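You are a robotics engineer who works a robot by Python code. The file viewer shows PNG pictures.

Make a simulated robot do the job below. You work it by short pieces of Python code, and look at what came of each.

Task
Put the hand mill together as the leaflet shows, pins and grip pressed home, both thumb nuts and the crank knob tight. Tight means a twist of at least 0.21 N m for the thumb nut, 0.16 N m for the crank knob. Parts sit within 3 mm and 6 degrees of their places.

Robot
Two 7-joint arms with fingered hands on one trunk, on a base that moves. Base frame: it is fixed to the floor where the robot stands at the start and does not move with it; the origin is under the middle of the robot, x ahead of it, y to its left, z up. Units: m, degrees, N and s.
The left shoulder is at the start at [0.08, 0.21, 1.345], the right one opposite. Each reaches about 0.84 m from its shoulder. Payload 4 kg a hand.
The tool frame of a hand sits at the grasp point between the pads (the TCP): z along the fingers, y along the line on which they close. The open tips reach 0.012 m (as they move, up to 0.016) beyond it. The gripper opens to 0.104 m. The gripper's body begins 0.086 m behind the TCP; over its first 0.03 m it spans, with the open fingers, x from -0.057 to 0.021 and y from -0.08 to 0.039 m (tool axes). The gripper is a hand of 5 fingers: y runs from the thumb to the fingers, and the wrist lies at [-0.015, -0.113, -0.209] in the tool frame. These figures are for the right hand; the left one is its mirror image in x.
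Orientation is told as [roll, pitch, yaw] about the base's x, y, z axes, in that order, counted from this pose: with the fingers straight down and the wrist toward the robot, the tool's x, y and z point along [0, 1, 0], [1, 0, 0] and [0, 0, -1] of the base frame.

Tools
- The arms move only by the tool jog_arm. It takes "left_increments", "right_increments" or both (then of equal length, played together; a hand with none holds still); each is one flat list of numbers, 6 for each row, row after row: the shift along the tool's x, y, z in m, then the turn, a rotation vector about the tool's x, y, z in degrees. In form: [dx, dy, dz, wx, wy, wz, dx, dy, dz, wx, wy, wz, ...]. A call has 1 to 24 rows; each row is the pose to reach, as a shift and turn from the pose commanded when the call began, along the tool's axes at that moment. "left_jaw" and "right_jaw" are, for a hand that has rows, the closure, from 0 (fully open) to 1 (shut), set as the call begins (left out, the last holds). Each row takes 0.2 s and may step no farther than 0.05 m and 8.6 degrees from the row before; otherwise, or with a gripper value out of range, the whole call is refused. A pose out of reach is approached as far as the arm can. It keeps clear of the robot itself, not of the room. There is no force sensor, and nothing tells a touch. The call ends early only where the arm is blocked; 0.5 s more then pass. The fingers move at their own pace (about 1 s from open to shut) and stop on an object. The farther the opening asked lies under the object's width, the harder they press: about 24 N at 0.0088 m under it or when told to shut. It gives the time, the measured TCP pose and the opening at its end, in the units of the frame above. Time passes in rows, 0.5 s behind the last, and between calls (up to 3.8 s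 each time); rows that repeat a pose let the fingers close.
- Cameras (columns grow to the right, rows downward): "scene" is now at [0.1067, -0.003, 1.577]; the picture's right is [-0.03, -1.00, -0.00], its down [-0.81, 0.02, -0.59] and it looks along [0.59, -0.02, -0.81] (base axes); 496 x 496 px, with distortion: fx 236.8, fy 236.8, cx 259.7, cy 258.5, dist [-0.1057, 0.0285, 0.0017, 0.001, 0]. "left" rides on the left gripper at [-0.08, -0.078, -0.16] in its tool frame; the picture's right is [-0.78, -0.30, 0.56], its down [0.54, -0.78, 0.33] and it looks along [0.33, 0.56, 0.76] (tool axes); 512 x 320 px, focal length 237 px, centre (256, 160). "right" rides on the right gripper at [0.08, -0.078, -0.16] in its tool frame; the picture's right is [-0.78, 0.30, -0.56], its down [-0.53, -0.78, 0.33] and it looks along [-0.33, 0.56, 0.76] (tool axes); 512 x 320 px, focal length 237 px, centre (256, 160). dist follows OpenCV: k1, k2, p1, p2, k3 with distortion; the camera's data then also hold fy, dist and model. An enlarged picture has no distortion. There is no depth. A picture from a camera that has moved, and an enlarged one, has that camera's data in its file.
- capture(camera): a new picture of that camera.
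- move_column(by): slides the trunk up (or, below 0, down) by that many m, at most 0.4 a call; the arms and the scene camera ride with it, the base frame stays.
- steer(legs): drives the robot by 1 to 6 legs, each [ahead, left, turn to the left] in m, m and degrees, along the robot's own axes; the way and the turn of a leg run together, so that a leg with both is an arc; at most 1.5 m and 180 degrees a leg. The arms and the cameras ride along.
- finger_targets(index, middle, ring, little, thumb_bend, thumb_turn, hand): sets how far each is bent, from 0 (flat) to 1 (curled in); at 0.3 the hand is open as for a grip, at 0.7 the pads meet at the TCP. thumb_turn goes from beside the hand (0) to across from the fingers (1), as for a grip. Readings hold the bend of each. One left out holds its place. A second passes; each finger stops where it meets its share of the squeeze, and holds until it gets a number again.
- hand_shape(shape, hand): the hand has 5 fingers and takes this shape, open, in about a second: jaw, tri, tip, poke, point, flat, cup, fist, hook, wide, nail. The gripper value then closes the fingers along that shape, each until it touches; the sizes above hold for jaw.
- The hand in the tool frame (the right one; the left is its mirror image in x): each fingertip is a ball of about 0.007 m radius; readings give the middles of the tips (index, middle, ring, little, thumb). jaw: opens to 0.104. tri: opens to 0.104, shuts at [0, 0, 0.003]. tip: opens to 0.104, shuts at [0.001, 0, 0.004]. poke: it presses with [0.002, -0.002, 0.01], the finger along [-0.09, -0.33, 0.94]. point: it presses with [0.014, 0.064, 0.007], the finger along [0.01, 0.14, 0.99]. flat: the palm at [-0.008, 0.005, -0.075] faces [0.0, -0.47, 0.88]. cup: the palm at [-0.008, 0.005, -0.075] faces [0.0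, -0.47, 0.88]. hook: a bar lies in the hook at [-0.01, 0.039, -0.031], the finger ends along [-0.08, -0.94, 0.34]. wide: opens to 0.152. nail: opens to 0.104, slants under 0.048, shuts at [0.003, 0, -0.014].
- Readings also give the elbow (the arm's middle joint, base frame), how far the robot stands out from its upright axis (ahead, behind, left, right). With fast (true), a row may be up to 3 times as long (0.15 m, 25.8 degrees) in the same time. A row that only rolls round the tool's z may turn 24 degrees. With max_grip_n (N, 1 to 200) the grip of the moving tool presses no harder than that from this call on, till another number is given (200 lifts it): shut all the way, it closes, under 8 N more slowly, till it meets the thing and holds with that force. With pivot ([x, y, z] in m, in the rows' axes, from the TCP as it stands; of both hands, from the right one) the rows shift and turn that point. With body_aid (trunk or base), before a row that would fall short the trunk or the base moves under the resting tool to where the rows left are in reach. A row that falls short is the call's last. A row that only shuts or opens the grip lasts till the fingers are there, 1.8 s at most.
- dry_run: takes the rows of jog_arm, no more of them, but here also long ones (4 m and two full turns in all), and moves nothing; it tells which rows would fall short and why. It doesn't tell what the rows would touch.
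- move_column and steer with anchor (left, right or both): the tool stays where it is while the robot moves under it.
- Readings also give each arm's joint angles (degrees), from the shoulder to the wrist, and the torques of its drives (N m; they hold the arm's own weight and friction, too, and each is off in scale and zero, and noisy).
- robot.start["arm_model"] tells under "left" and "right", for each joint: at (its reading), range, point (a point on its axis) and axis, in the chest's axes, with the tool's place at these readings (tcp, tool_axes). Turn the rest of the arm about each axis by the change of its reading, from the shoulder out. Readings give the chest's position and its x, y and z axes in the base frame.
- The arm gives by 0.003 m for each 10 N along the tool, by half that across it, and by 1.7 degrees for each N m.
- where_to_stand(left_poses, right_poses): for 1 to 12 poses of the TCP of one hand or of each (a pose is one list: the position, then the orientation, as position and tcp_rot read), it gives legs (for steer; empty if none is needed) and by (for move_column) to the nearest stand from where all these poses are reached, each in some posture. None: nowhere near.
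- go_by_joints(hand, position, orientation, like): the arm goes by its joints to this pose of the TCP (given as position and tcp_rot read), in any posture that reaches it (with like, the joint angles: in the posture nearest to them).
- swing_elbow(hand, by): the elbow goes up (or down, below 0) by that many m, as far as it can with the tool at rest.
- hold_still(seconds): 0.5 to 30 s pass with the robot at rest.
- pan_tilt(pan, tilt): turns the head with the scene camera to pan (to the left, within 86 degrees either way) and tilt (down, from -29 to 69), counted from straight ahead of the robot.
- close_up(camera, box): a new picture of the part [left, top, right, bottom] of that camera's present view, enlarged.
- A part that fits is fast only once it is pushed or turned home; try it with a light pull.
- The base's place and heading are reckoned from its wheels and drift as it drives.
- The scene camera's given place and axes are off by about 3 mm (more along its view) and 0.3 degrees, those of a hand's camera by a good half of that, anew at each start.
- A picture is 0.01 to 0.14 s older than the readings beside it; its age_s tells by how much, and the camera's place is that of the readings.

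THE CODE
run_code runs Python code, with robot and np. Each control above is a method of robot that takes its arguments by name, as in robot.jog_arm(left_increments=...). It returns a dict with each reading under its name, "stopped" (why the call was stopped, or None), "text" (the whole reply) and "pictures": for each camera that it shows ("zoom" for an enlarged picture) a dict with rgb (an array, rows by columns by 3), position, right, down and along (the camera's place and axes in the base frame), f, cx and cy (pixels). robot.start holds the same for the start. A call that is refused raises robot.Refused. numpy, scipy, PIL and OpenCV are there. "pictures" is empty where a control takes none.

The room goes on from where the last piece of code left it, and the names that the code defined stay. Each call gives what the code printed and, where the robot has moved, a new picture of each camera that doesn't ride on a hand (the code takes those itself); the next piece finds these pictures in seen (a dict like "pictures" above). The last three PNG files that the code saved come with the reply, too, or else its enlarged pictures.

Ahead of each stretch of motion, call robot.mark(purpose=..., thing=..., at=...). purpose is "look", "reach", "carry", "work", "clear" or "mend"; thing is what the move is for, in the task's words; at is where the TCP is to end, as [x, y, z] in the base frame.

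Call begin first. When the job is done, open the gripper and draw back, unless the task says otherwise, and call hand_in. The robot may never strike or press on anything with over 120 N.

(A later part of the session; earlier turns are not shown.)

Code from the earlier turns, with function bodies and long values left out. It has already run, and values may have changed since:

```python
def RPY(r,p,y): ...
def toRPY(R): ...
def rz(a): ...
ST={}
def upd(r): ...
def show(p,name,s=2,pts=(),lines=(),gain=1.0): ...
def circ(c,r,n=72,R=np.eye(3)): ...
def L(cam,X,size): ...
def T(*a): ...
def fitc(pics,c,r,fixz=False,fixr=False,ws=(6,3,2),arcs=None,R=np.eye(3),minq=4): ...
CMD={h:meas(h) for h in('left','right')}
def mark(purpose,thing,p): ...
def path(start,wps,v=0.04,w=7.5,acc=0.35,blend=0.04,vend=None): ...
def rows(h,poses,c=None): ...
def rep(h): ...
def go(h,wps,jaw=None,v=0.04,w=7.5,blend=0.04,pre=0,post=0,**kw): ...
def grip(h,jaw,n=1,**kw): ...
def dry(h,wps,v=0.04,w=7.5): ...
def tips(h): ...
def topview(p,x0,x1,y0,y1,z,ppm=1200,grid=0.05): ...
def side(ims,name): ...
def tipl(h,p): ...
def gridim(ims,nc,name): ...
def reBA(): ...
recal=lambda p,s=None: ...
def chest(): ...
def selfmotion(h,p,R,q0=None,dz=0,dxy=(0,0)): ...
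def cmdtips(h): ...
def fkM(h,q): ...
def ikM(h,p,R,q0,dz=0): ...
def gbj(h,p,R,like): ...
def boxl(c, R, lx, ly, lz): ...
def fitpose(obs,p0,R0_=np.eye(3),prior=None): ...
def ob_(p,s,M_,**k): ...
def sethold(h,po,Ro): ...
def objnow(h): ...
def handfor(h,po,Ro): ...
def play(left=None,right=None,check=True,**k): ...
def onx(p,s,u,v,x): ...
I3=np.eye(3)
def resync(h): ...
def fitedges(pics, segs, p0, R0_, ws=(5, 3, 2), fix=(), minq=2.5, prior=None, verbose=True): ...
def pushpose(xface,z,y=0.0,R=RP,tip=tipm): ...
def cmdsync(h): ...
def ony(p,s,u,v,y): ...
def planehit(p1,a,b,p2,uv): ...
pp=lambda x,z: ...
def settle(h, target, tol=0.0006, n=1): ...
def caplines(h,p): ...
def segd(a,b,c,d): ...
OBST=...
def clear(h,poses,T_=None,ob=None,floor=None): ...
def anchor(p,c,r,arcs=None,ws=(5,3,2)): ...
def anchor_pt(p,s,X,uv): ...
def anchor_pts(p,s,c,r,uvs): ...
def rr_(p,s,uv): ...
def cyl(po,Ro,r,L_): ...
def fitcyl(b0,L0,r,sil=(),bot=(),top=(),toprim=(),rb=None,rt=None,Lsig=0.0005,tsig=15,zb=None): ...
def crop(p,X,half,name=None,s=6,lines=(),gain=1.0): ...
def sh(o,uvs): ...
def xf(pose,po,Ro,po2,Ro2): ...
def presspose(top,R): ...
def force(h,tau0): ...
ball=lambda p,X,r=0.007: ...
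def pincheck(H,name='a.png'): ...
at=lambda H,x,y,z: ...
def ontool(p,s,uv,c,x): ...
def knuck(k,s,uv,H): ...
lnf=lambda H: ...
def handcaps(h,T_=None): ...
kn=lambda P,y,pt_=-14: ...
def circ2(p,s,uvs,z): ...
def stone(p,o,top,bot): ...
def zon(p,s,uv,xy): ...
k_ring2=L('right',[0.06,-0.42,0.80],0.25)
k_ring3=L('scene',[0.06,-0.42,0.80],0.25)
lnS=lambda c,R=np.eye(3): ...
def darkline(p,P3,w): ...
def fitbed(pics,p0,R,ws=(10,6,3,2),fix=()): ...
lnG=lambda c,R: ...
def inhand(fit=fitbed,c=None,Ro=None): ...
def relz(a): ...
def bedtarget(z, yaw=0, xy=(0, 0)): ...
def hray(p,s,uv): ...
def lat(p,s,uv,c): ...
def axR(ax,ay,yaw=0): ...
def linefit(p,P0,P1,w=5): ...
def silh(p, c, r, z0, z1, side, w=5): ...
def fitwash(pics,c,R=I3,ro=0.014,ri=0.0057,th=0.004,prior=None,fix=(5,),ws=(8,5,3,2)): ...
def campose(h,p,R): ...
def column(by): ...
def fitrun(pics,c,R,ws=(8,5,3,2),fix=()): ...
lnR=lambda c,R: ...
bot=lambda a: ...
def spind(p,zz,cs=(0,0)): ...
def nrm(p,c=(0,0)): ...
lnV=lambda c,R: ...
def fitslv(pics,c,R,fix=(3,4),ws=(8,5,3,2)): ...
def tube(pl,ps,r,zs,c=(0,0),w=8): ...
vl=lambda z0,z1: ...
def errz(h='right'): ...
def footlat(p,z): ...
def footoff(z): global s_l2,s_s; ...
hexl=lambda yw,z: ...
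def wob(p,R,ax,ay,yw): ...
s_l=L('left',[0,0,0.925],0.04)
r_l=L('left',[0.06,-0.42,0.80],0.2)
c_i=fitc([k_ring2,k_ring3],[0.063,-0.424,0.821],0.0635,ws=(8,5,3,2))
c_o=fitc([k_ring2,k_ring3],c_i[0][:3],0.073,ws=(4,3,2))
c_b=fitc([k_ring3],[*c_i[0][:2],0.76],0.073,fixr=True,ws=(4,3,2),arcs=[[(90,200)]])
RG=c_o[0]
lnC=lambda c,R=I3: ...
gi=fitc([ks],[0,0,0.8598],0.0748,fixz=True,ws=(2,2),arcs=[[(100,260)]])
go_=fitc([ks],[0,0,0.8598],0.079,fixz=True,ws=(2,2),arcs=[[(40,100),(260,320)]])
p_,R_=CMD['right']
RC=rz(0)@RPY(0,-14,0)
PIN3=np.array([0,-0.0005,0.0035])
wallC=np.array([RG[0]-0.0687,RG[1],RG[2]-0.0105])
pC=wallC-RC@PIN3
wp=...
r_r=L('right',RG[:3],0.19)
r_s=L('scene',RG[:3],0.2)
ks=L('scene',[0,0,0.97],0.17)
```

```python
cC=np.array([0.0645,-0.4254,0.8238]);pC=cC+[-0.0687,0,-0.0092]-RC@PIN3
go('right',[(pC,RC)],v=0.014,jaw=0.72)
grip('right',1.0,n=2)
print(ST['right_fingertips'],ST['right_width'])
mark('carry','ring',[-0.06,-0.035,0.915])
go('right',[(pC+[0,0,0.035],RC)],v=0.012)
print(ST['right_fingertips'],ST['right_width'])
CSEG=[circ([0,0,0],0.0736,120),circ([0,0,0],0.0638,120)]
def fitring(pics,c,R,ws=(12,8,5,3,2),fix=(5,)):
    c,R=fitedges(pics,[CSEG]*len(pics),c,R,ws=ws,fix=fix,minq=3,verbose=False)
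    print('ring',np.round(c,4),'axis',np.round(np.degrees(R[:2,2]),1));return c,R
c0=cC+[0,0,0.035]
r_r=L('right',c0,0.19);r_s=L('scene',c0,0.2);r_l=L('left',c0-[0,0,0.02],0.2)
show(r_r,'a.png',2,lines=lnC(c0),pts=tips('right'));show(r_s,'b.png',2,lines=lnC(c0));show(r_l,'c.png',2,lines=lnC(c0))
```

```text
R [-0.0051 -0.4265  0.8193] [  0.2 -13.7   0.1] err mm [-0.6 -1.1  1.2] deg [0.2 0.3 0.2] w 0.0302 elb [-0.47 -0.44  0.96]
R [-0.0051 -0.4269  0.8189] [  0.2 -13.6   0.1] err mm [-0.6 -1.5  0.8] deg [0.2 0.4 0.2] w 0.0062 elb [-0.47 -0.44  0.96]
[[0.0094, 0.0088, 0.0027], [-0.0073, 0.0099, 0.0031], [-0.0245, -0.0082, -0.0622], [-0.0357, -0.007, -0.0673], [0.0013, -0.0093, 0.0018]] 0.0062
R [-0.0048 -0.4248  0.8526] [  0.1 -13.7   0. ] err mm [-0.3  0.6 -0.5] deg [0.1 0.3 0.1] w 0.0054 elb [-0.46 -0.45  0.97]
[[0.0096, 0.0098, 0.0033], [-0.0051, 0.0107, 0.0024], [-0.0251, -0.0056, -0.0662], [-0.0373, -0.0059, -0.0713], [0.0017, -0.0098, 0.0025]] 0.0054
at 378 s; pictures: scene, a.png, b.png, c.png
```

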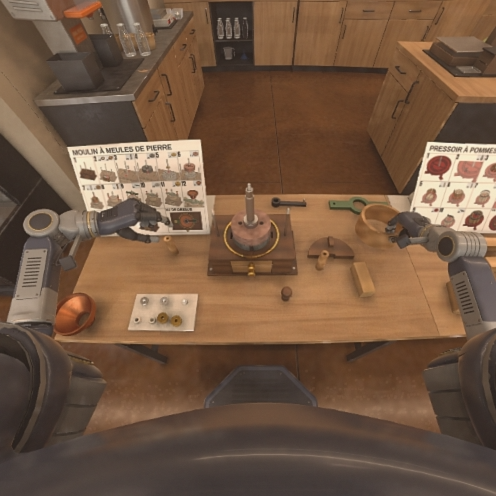

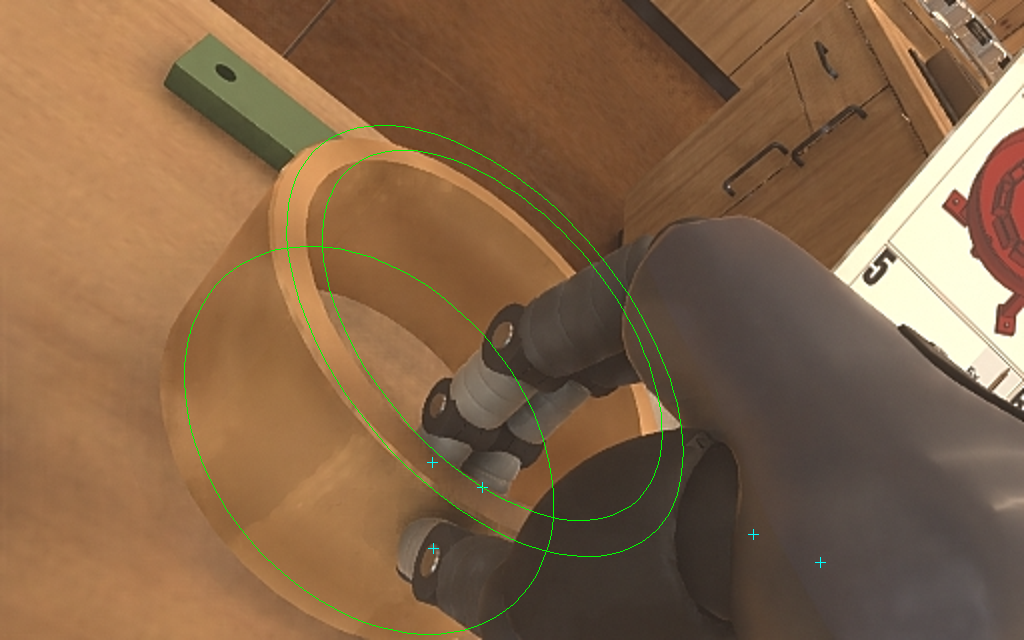

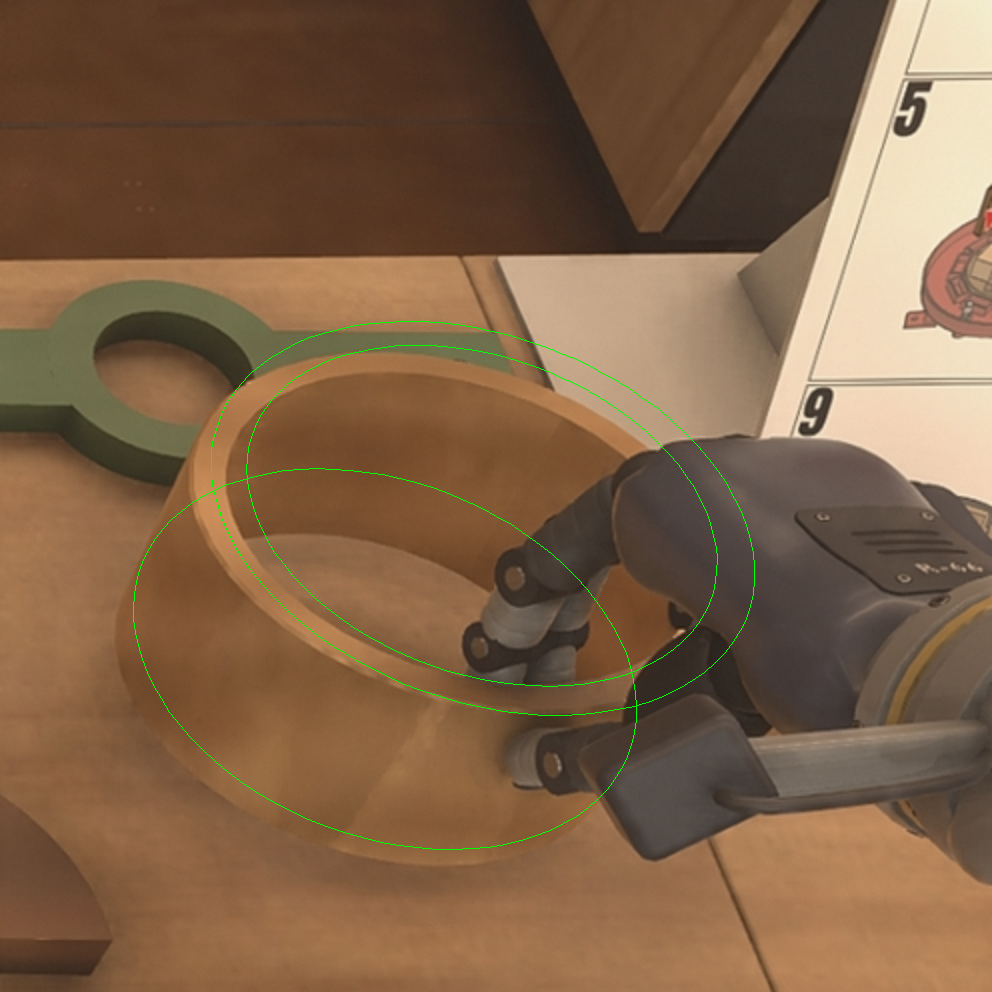

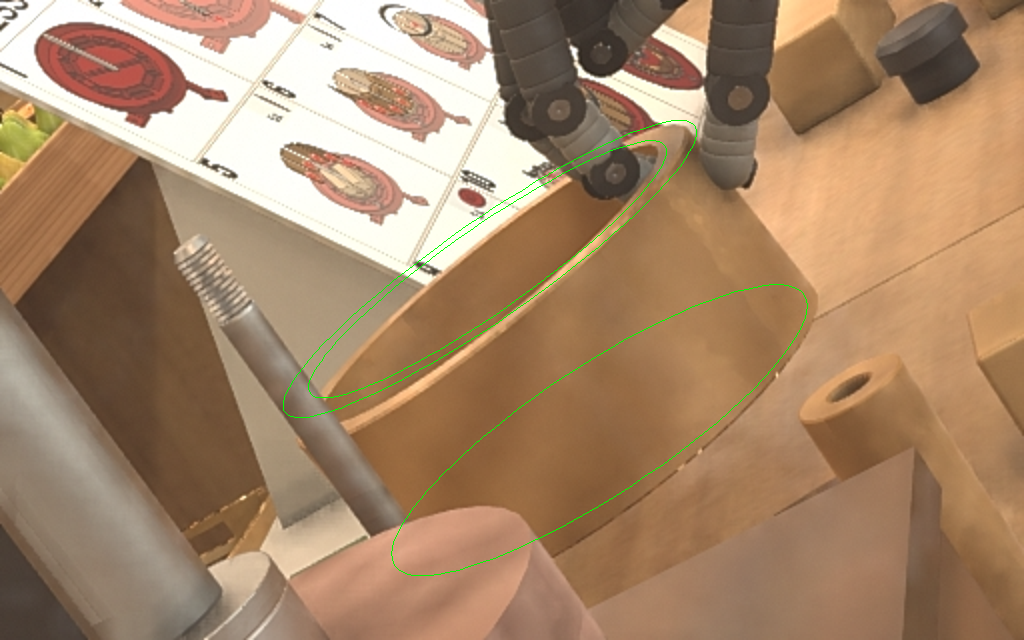

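```python
a1=fitring([r_r],c0+[0,0.003,-0.006],axR(4,0));a2=fitring([r_s],*a1);a3=fitring([r_r,r_s,r_l],*a1,ws=(4,3,2))
print(np.round((tips('right')[[0,1,4]]-a1[0])@a1[1]*1000,1))
sethold('right',*a1)
hv=handfor('right',[0,0,1.045+0.0635+0.015],rz(25));print(hv[0],toRPY(hv[1]))
print(clear('right',[(hv[0]-[0,0,d],hv[1]) for d in np.arange(0.0,0.207,0.01)]))
wp=[(np.array([-0.03,-0.40,1.03]),rz(5)@RPY(0,-17,0)),(hv[0]+[0,-0.2,0.012],rz(18)@RPY(0,-18,0)),(hv[0]+[0,-0.03,0.006],hv[1]),hv]
dry('right',wp+[(hv[0]-[0,0,0.206],hv[1])])
go('right',[(pC+[-0.005,0,0.085],RC)],v=0.03)
c0,Ro=objnow('right');r_r=L('right',c0,0.19);a1=fitring([r_r],c0,Ro);print(np.round((tips('right')[[0,1,4]]-a1[0])@a1[1]*1000,1))
show(r_r,'a.png',2,lines=lnC(*a1),pts=tips('right'))
```

```text
ring [ 0.0656 -0.4219  0.853 ] axis [ 4.8 -0.3]
ring [ 0.0651 -0.422   0.853 ] axis [ 5.1 -0.6]
ring [ 0.0638 -0.4213  0.8544] axis [ 5.3 -0.6]
[[-59.8   6.8  -6.4]
 [-59.2  -7.9  -5.2]
 [-78.6  -1.2 -11.8]]
[-0.0623 -0.0322  1.1171] [ -0.2337 -18.5528  25.1193]
{'spindle': (0.0286, 'f1', 20), 'studL': (0.1116, 'f0', 20), 'studR': (0.039, 'f3', 20), 'sleeve': (0.0226, 'f1', 20)}
23 rows: every row is in reach
right fingertips at the last pose, as now bent (base frame): [[0.744, -0.182, 0.912], [0.738, -0.168, 0.912], [0.762, -0.135, 0.973], [0.759, -0.123, 0.977], [0.758, -0.166, 0.907]]
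R [-0.0091 -0.4258  0.9049] [  0.1 -13.7   0. ] err mm [ 0.4 -0.4  1.8] deg [0.1 0.3 0.1] w 0.0059 elb [-0.46 -0.46  0.99]
ring [ 0.0512 -0.4232  0.9089] axis [ 6.4 -0.2]
[[-48.4   7.1 -10.8]
 [-49.4  -9.9 -11.5]
 [-67.9  -0.9 -16.4]]
at 379 s; pictures: scene, a.png
```

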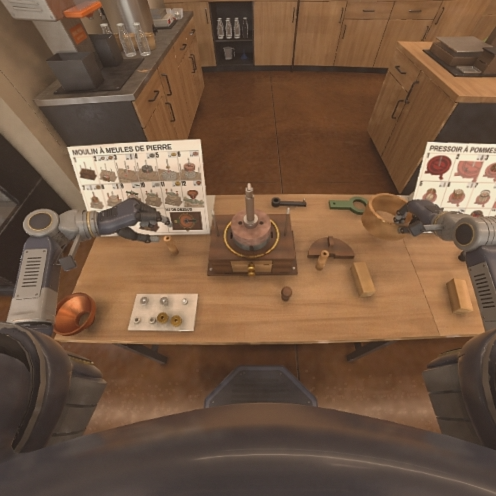

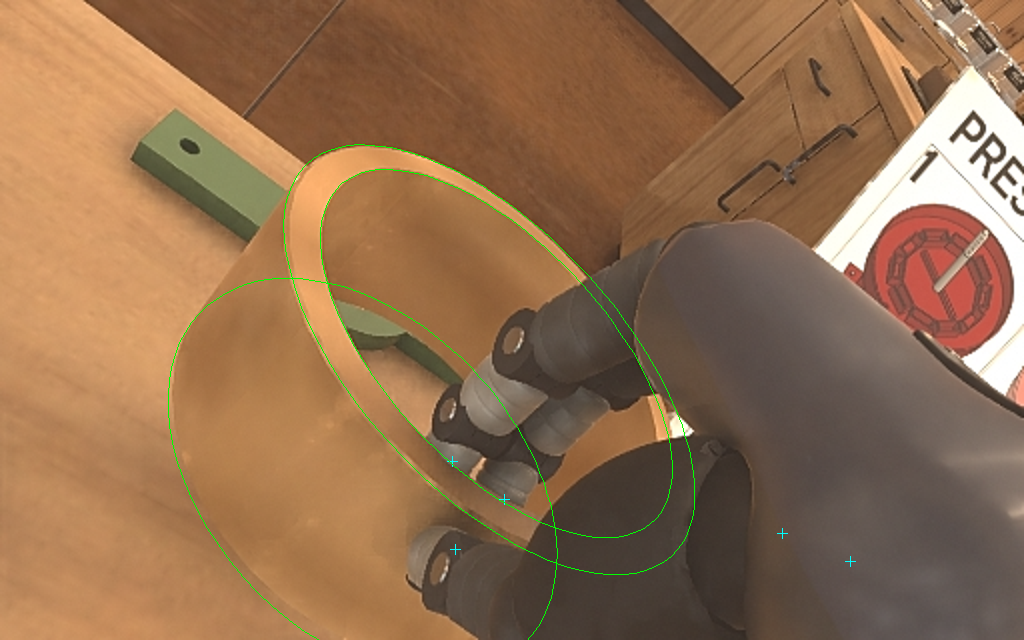

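```python
r_s=L('scene',c0,0.2);r_l=L('left',c0-[0,0,0.02],0.2)
a2=fitring([r_s],c0,Ro);a3=fitring([r_r,r_s,r_l],*a2,ws=(5,3,2))
print(np.round((tips('right')[[0,1,4]]-a3[0])@a3[1]*1000,1))
show(r_s,'b.png',2,lines=lnC(*a3));show(r_l,'c.png',2,lines=lnC(*a3));show(r_r,'a.png',2,lines=lnC(*a3))
```

```text
ring [ 0.0635 -0.4273  0.9003] axis [ 5.  -0.6]
ring [ 0.0583 -0.4237  0.9055] axis [ 5.5 -0.5]
[[-55.9   7.6  -7.4]
 [-56.9  -9.4  -8. ]
 [-75.5  -0.5 -12.6]]
at 379 s; pictures: b.png, c.png, a.png
```

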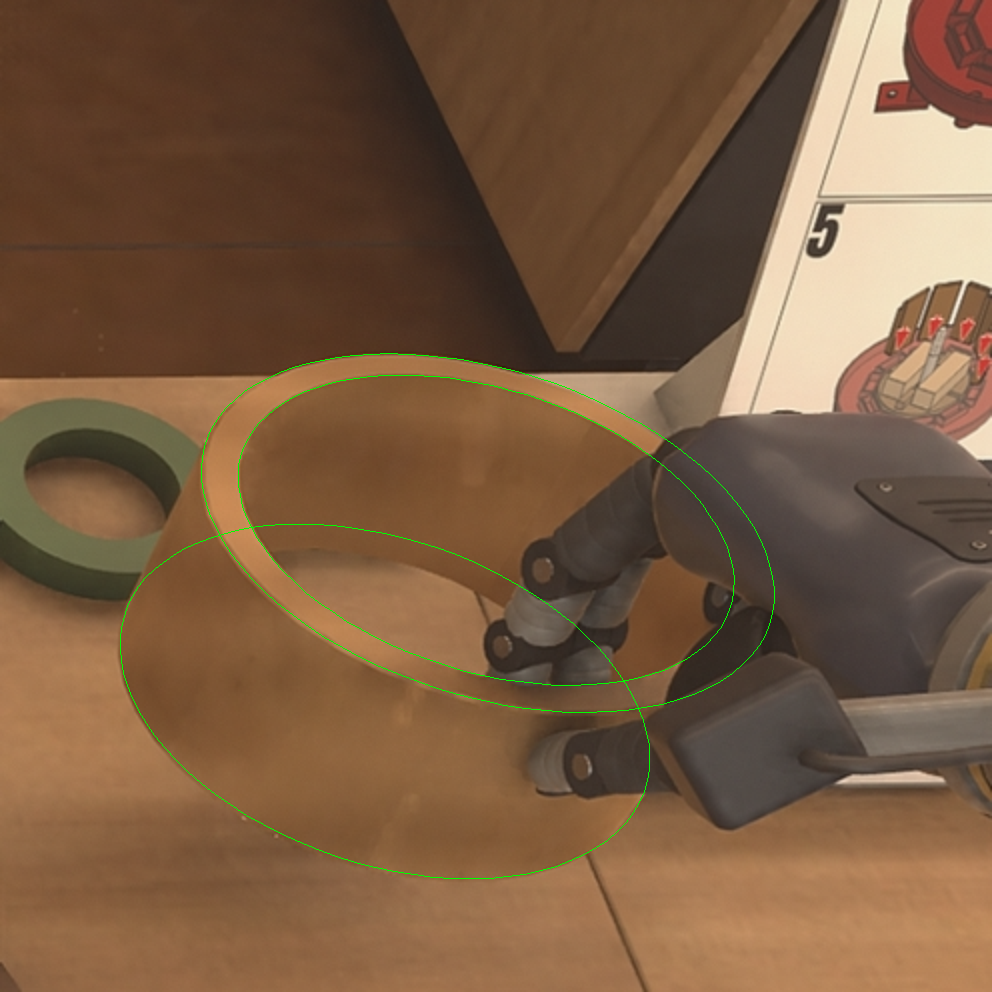

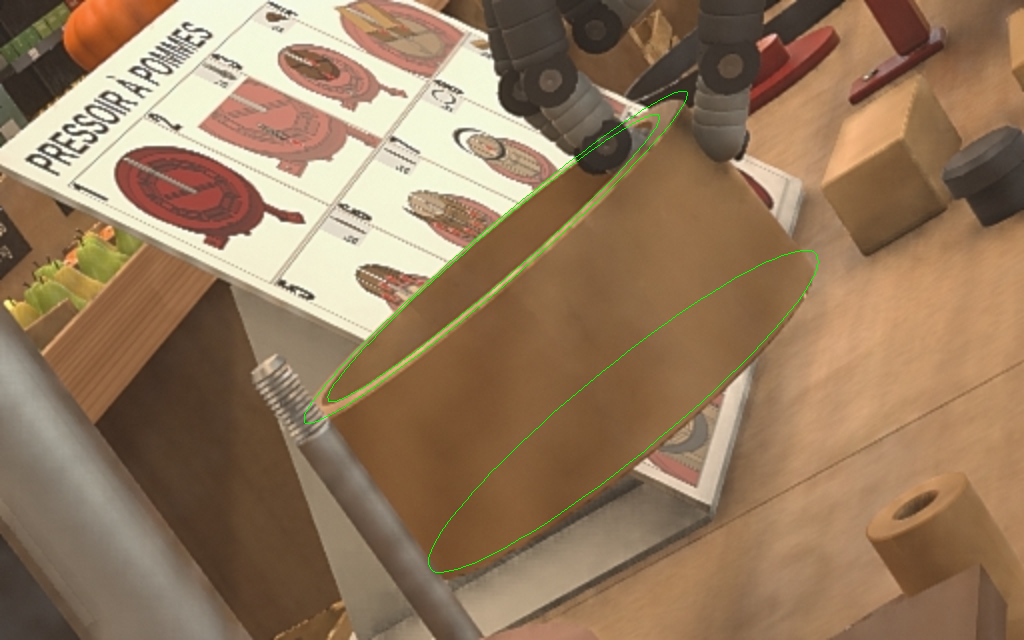

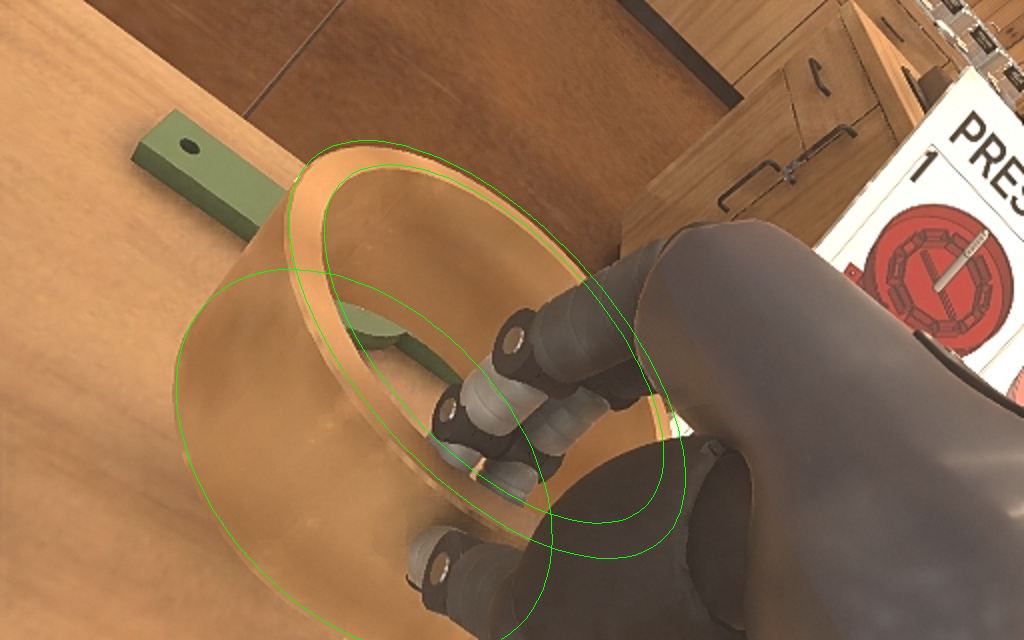

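```python
sethold('right',np.array([0.0598,-0.4235,0.9040]),axR(5.2,-0.5))
hv=handfor('right',[0,0,1.045+0.0635+0.02],rz(25));print(hv[0],toRPY(hv[1]))
lo=handfor('right',[0,0,0.922+0.0635],rz(25))
go('right',[(np.array([-0.03,-0.40,1.03]),rz(5)@RPY(0,-17,0)),(hv[0]+[0,-0.22,0.008],rz(18)@RPY(0,-18,0)),(hv[0]+[0,0,0.008],hv[1]),(hv[0]-[0,0,0.06],hv[1]),lo],v=0.036,w=5,blend=0.04)
c0,Ro=objnow('right')
r_r=L('right',c0-[0,0,0.03],0.2);r_s=L('scene',c0-[0,0,0.04],0.22);r_l=L('left',c0-[0,0,0.05],0.2)
a1=fitring([r_r],c0,Ro);a2=fitring([r_s],c0,Ro);a3=fitring([r_l],c0,Ro);a3=fitring([r_r,r_s,r_l],*a3,ws=(5,3,2))
GOLD=[circ([0,0,0.8598],0.0757),circ([0,0,0.8598],0.0796)]
show(r_s,'b.png',2,lines=lnC(*a3)+GOLD);show(r_l,'c.png',2,lines=lnC(*a3)+GOLD);show(r_r,'a.png',2,lines=lnC(*a3))
```

```text
[-0.0613 -0.0311  1.1232] [ -0.4313 -18.8991  25.1865]
R [-0.0627 -0.0317  0.9802] [ -0.1 -18.7  25.1] err mm [-1.4 -0.6  0. ] deg [0.2 0.3 0.1] w 0.0058 elb [-0.22 -0.42  1.12]
ring [-0.0181 -0.0037  0.9977] axis [ 5.4 -1.2]
ring [ 0.0064 -0.0041  0.9807] axis [ 1.1 -0.2]
ring [ 0.0029 -0.0086  0.9852] axis [ 1.7 -0.7]
ring [ 0.0012 -0.0051  0.9856] axis [ 1.7 -0.7]
at 385 s; pictures: scene, b.png, c.png, a.png
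```

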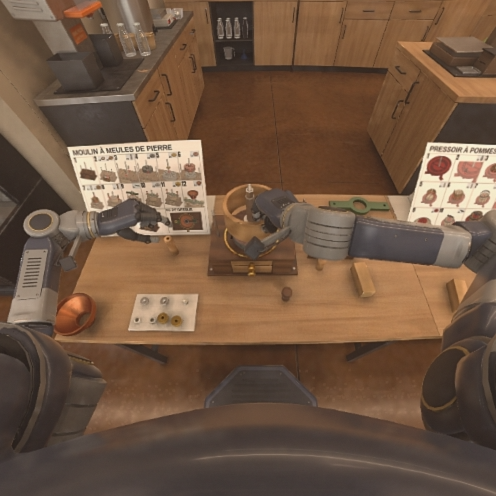

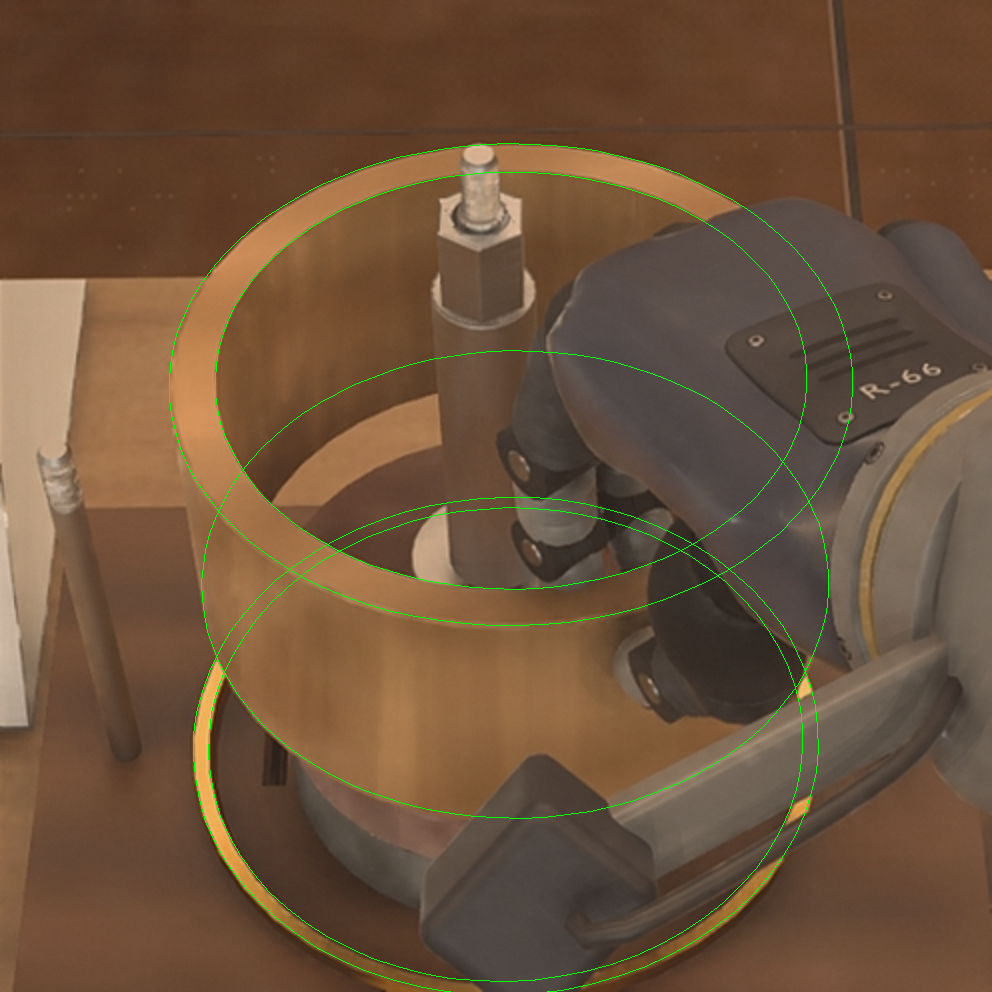

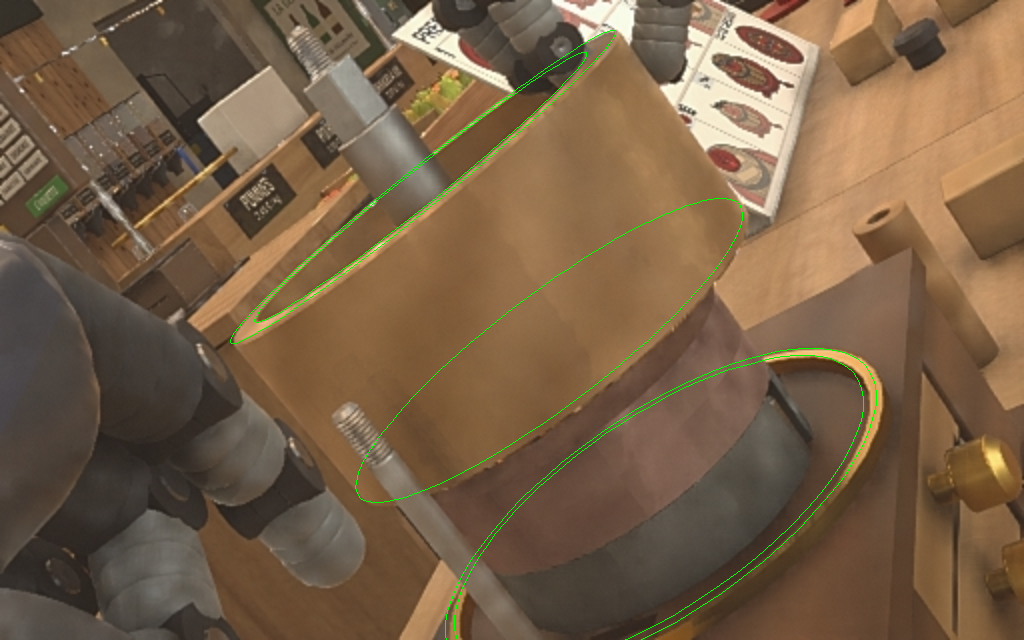

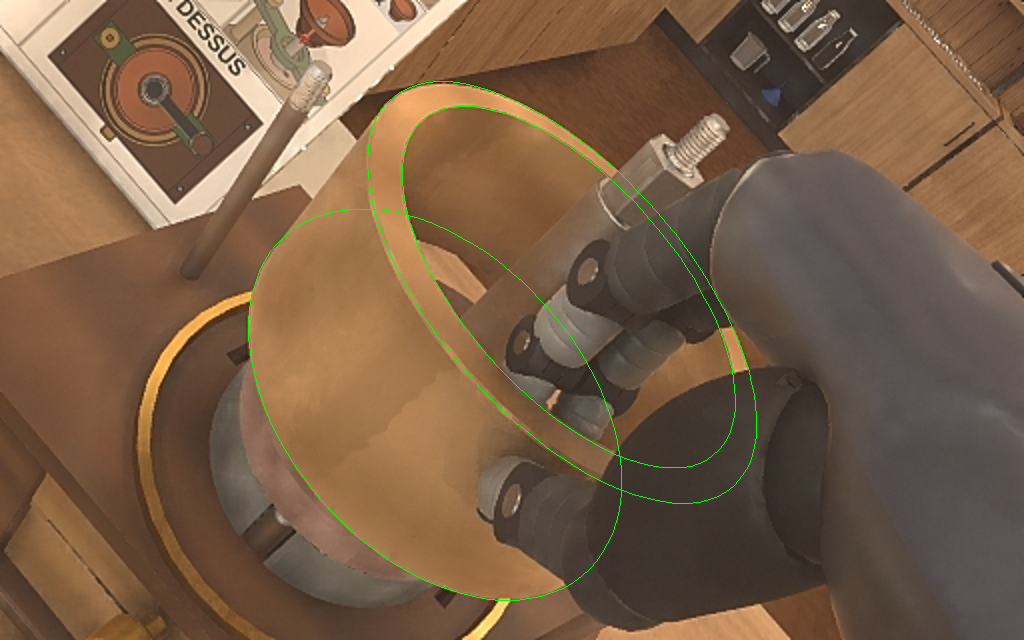

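```python
tg=xf(CMD['right'],np.array([0.0016,-0.005,0.9856]),axR(1.7,-0.6),[0,0,0.9856],I3)
go('right',[(tg[0]+[0,0,-0.008],tg[1]),(tg[0]+[0,0,-0.0575],tg[1])],v=0.014,w=1.5,blend=0.005)
c0=np.array([0,0,0.928]);Ro=I3
r_r=L('right',c0-[0,0,0.03],0.2);r_s=L('scene',c0-[0,0,0.03],0.2);r_l=L('left',c0-[0,0,0.04],0.18)
r_l=anchor(r_l,[0,0,0.8598],0.0796,arcs=[(100,200)]);r_r=anchor(r_r,[0,0,0.8598],0.0796,arcs=[(100,200)])
a3=fitring([r_r,r_s,r_l],c0,Ro,ws=(8,5,3,2))
show(r_s,'b.png',2,lines=lnC(*a3)+GOLD);show(r_l,'c.png',2,lines=lnC(*a3)+GOLD);show(r_r,'a.png',2,lines=lnC(*a3)+GOLD)
```

```text
R [-0.062  -0.0262  0.9227] [ -1.7 -20.   25.6] err mm [ 0.7 -0.   1.6] deg [-0.   0.2  0. ] w 0.0058 elb [-0.23 -0.41  1.08]
anchor shift mm [1.85 0.02 0.  ] 0.39 33
anchor shift mm [-0.47  0.25  0.  ] 0.24 33
ring [-0.0005  0.001   0.9289] axis [-0.6  0.2]
at 387 s; pictures: scene, b.png, c.png, a.png
```

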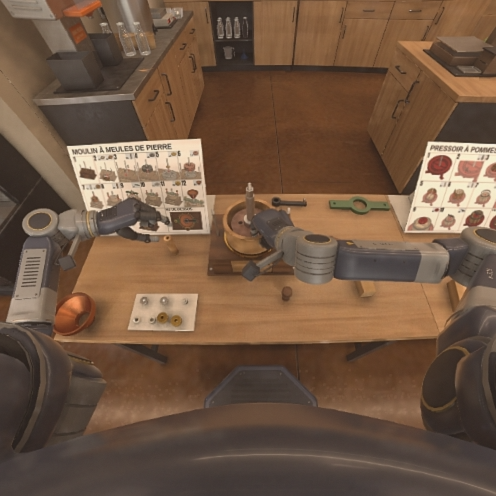

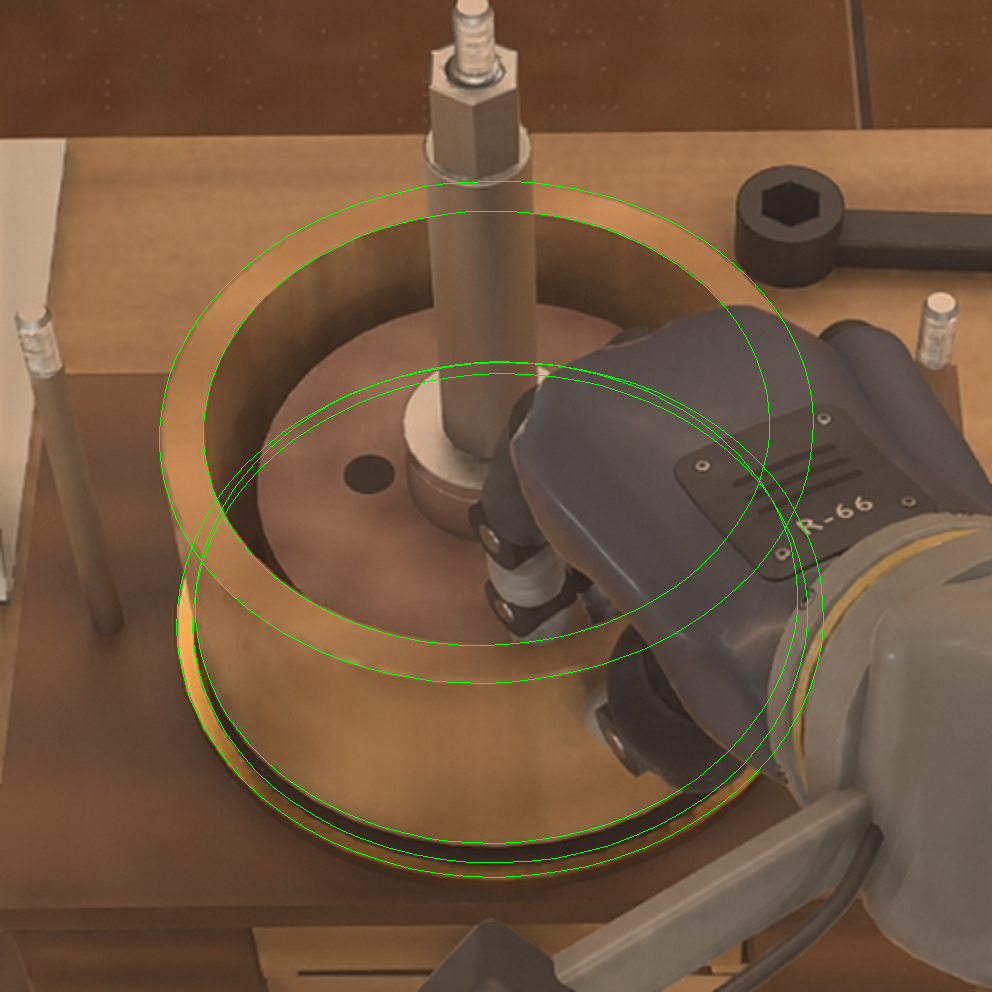

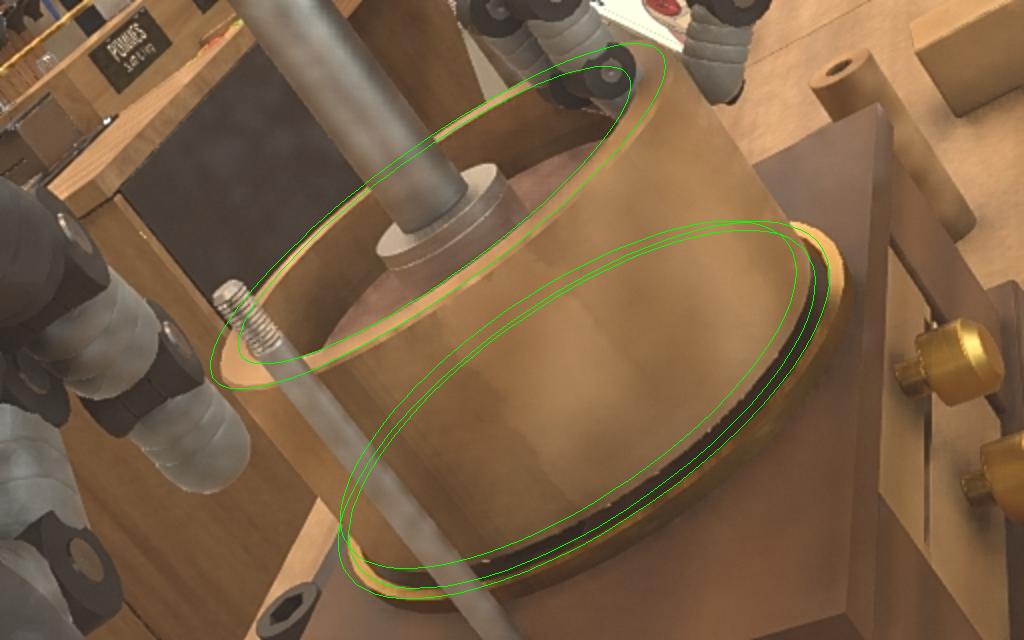

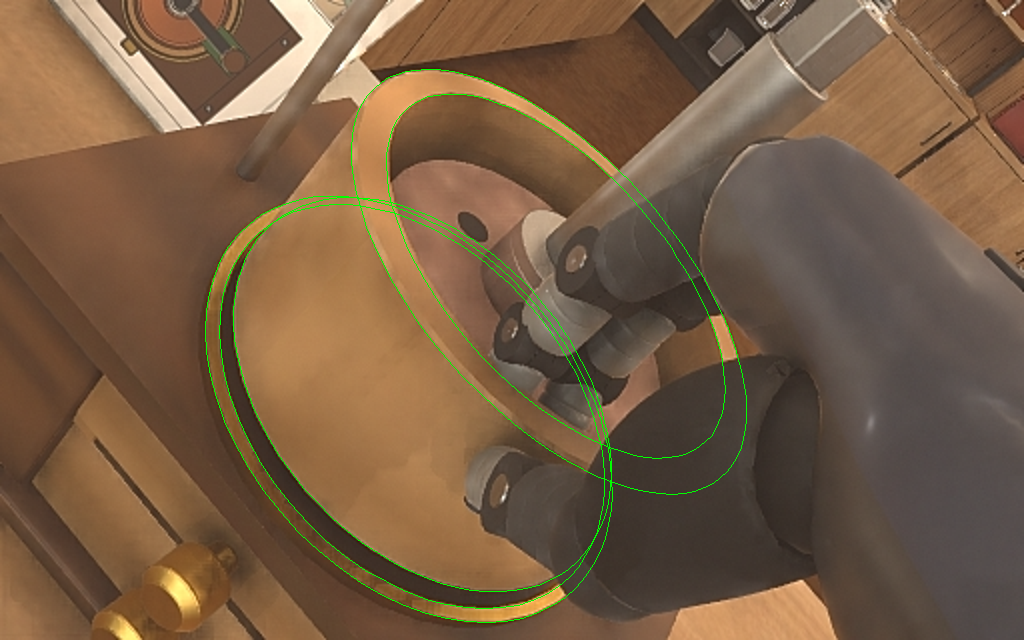

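```python
p_,R_=CMD['right'];p_=p_+[0,-0.0008,0]
go('right',[(p_+[0,0,-0.002],R_),(p_+[0,0,-0.009],R_)],v=0.005,blend=0)
c0=np.array([0,0,0.921])
r_r=L('right',c0-[0,0,0.03],0.2);r_s=L('scene',c0-[0,0,0.03],0.2);r_l=L('left',c0-[0,0,0.04],0.18)
a3=fitring([r_r,r_s],c0,I3,ws=(8,5,3,2))
show(r_s,'b.png',2);show(r_l,'c.png',2);show(r_r,'a.png',2)
```

```text
R [-0.0625 -0.0275  0.913 ] [ -1.7 -20.   25.6] err mm [ 0.2 -0.5  0.9] deg [-0.   0.2  0. ] w 0.0058 elb [-0.23 -0.42  1.07]
ring [-0.0016 -0.0007  0.9215] axis [-0.   0.6]
at 388 s; pictures: scene, b.png, c.png, a.png
```

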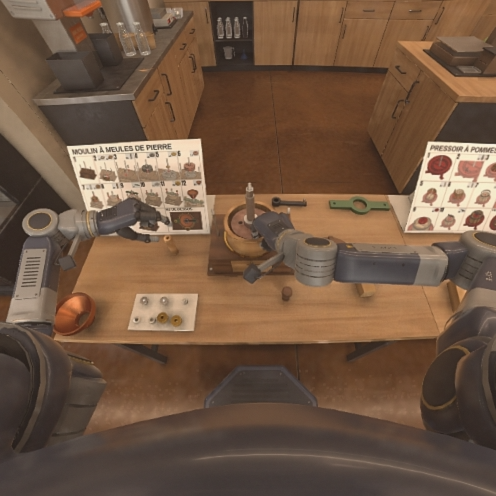

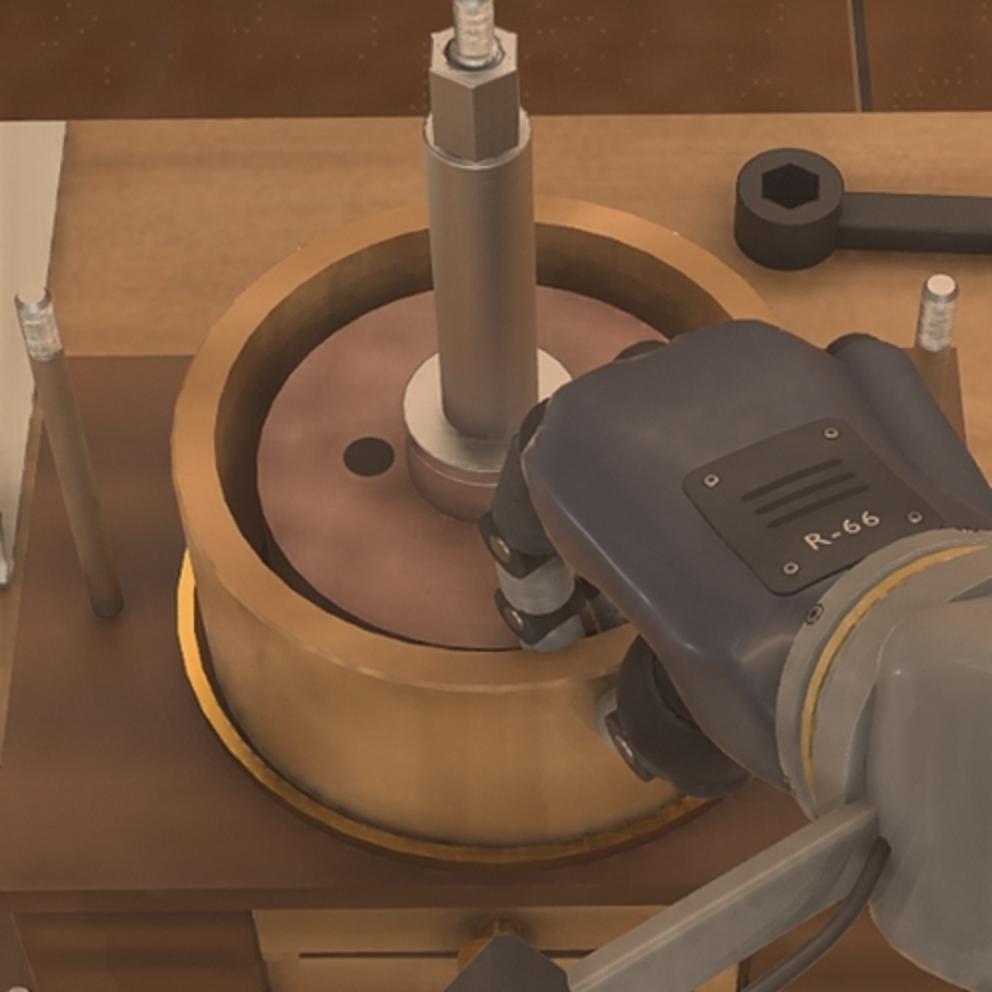

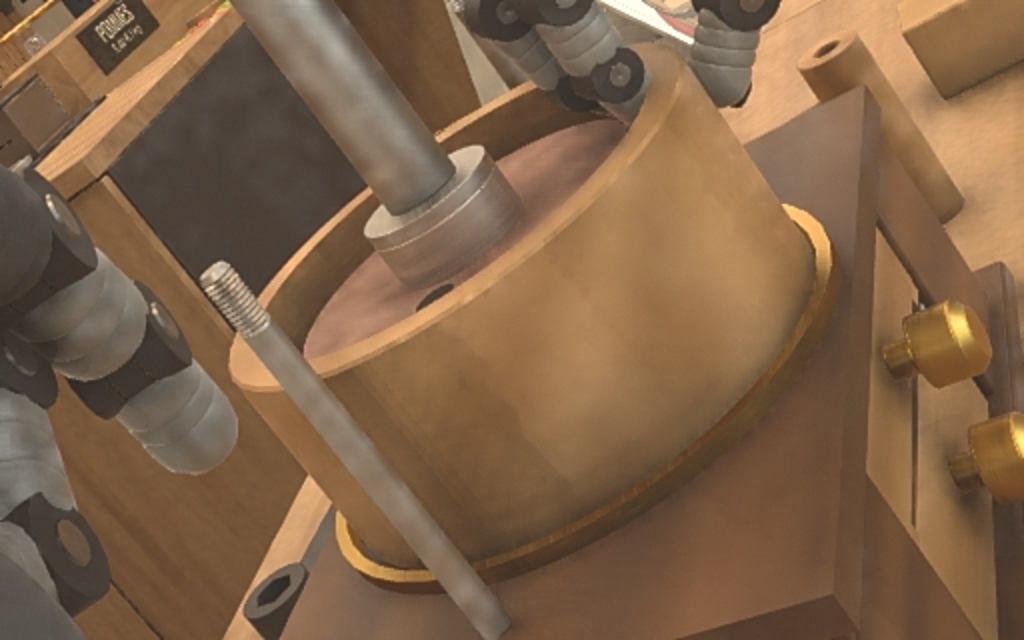

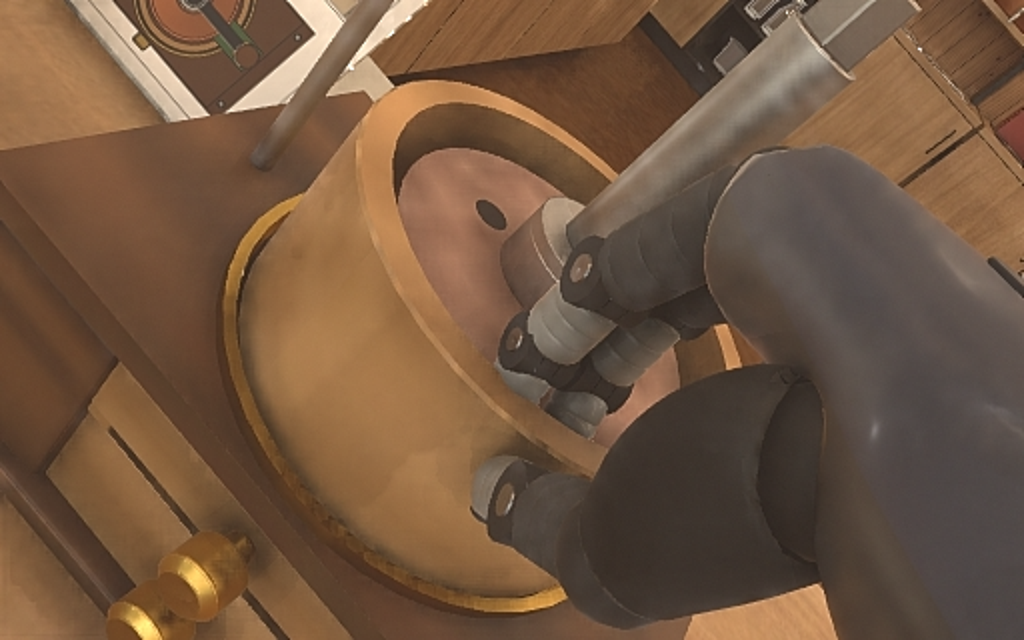

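```python
p_,R_=CMD['right']
mark('clear','ring',p_+[-0.02,-0.02,0.06])
go('right',[(p_+[0,0,0.002],R_)],v=0.002,jaw=0.8,post=2)
S1=np.array([0.0065,0.257,0.839]);S2=np.array([-0.057,-0.211,0.839])
RL=rz(-35)@RPY(0,0,0);RRt=rz(35)@RPY(0,0,0)
psR=path(CMD['right'],[(p_+[-0.006,-0.003,0.035],R_),(np.array([-0.085,-0.11,0.955]),rz(30)@RPY(0,-10,0)),(S2+[0,0,0.075],RRt),(S2+[0,0,0.035],RRt)],0.03,5,blend=0.025)
psL=path(CMD['left'],[(S1+[-0.01,-0.005,0.08],rz(-42)@RPY(0,-8,0)),(S1+[0,0,0.035],RL)],0.02,5.5,blend=0.02)
print(clear('right',psR),len(psR),len(psL))
mark('reach','spacers',S2)
play(left=psL,right=psR,lj=0.6,rj=0.6)
p1l=L('left',S1,0.09);p2r=L('right',S2,0.09);p1s=L('scene',S1,0.1);p2s=L('scene',S2,0.1)
lnP=lambda c,R=I3:[circ(c,0.011,50,R),circ(c,0.0047,30,R),circ(c-R[:,2]*0.079,0.011,50,R)]
show(p1l,'a.png',2,lines=lnP(S1),pts=tips('left'));show(p2r,'b.png',2,lines=lnP(S2),pts=tips('right'))
r_s=L('scene',[0,0,0.89],0.2);print(fitring([r_s],[0,0,0.9173],I3,fix=(3,4,5)));show(r_s,'c.png',2,lines=lnC(np.array([0,0,0.9173])))
```

```text
R [-0.0634 -0.0276  0.9164] [ -1.7 -20.   25.6] err mm [-0.7 -0.6  2.3] deg [-0.   0.2  0. ] w 0.0214 elb [-0.23 -0.41  1.07]
{'spindle': (0.0263, 'f1', 0), 'studL': (0.1051, 'f0', 0), 'studR': (0.0392, 'f1', 4), 'sleeve': (0.0203, 'f1', 0)} 12 13
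L [0.0055 0.2585 0.8748] [  0.   -0.2 -35.2] err mm [-1.   1.5  0.8] deg [-0.1 -0.2 -0.2] w 0.0417 elb [-0.36  0.44  1.04]
R [-0.0568 -0.2126  0.8748] [ 0.2  0.  34.9] err mm [ 0.2 -1.6  0.8] deg [ 0.2  0.1 -0.1] w 0.0418 elb [-0.33 -0.51  1.18]
ring [-0.0008 -0.0009  0.9187] axis [0. 0.]
(array([-0.0008, -0.0009,  0.9187]), array([[1., 0., 0.],
       [0., 1., 0.],
       [0., 0., 1.]]))
at 394 s; pictures: scene, a.png, b.png, c.png
```

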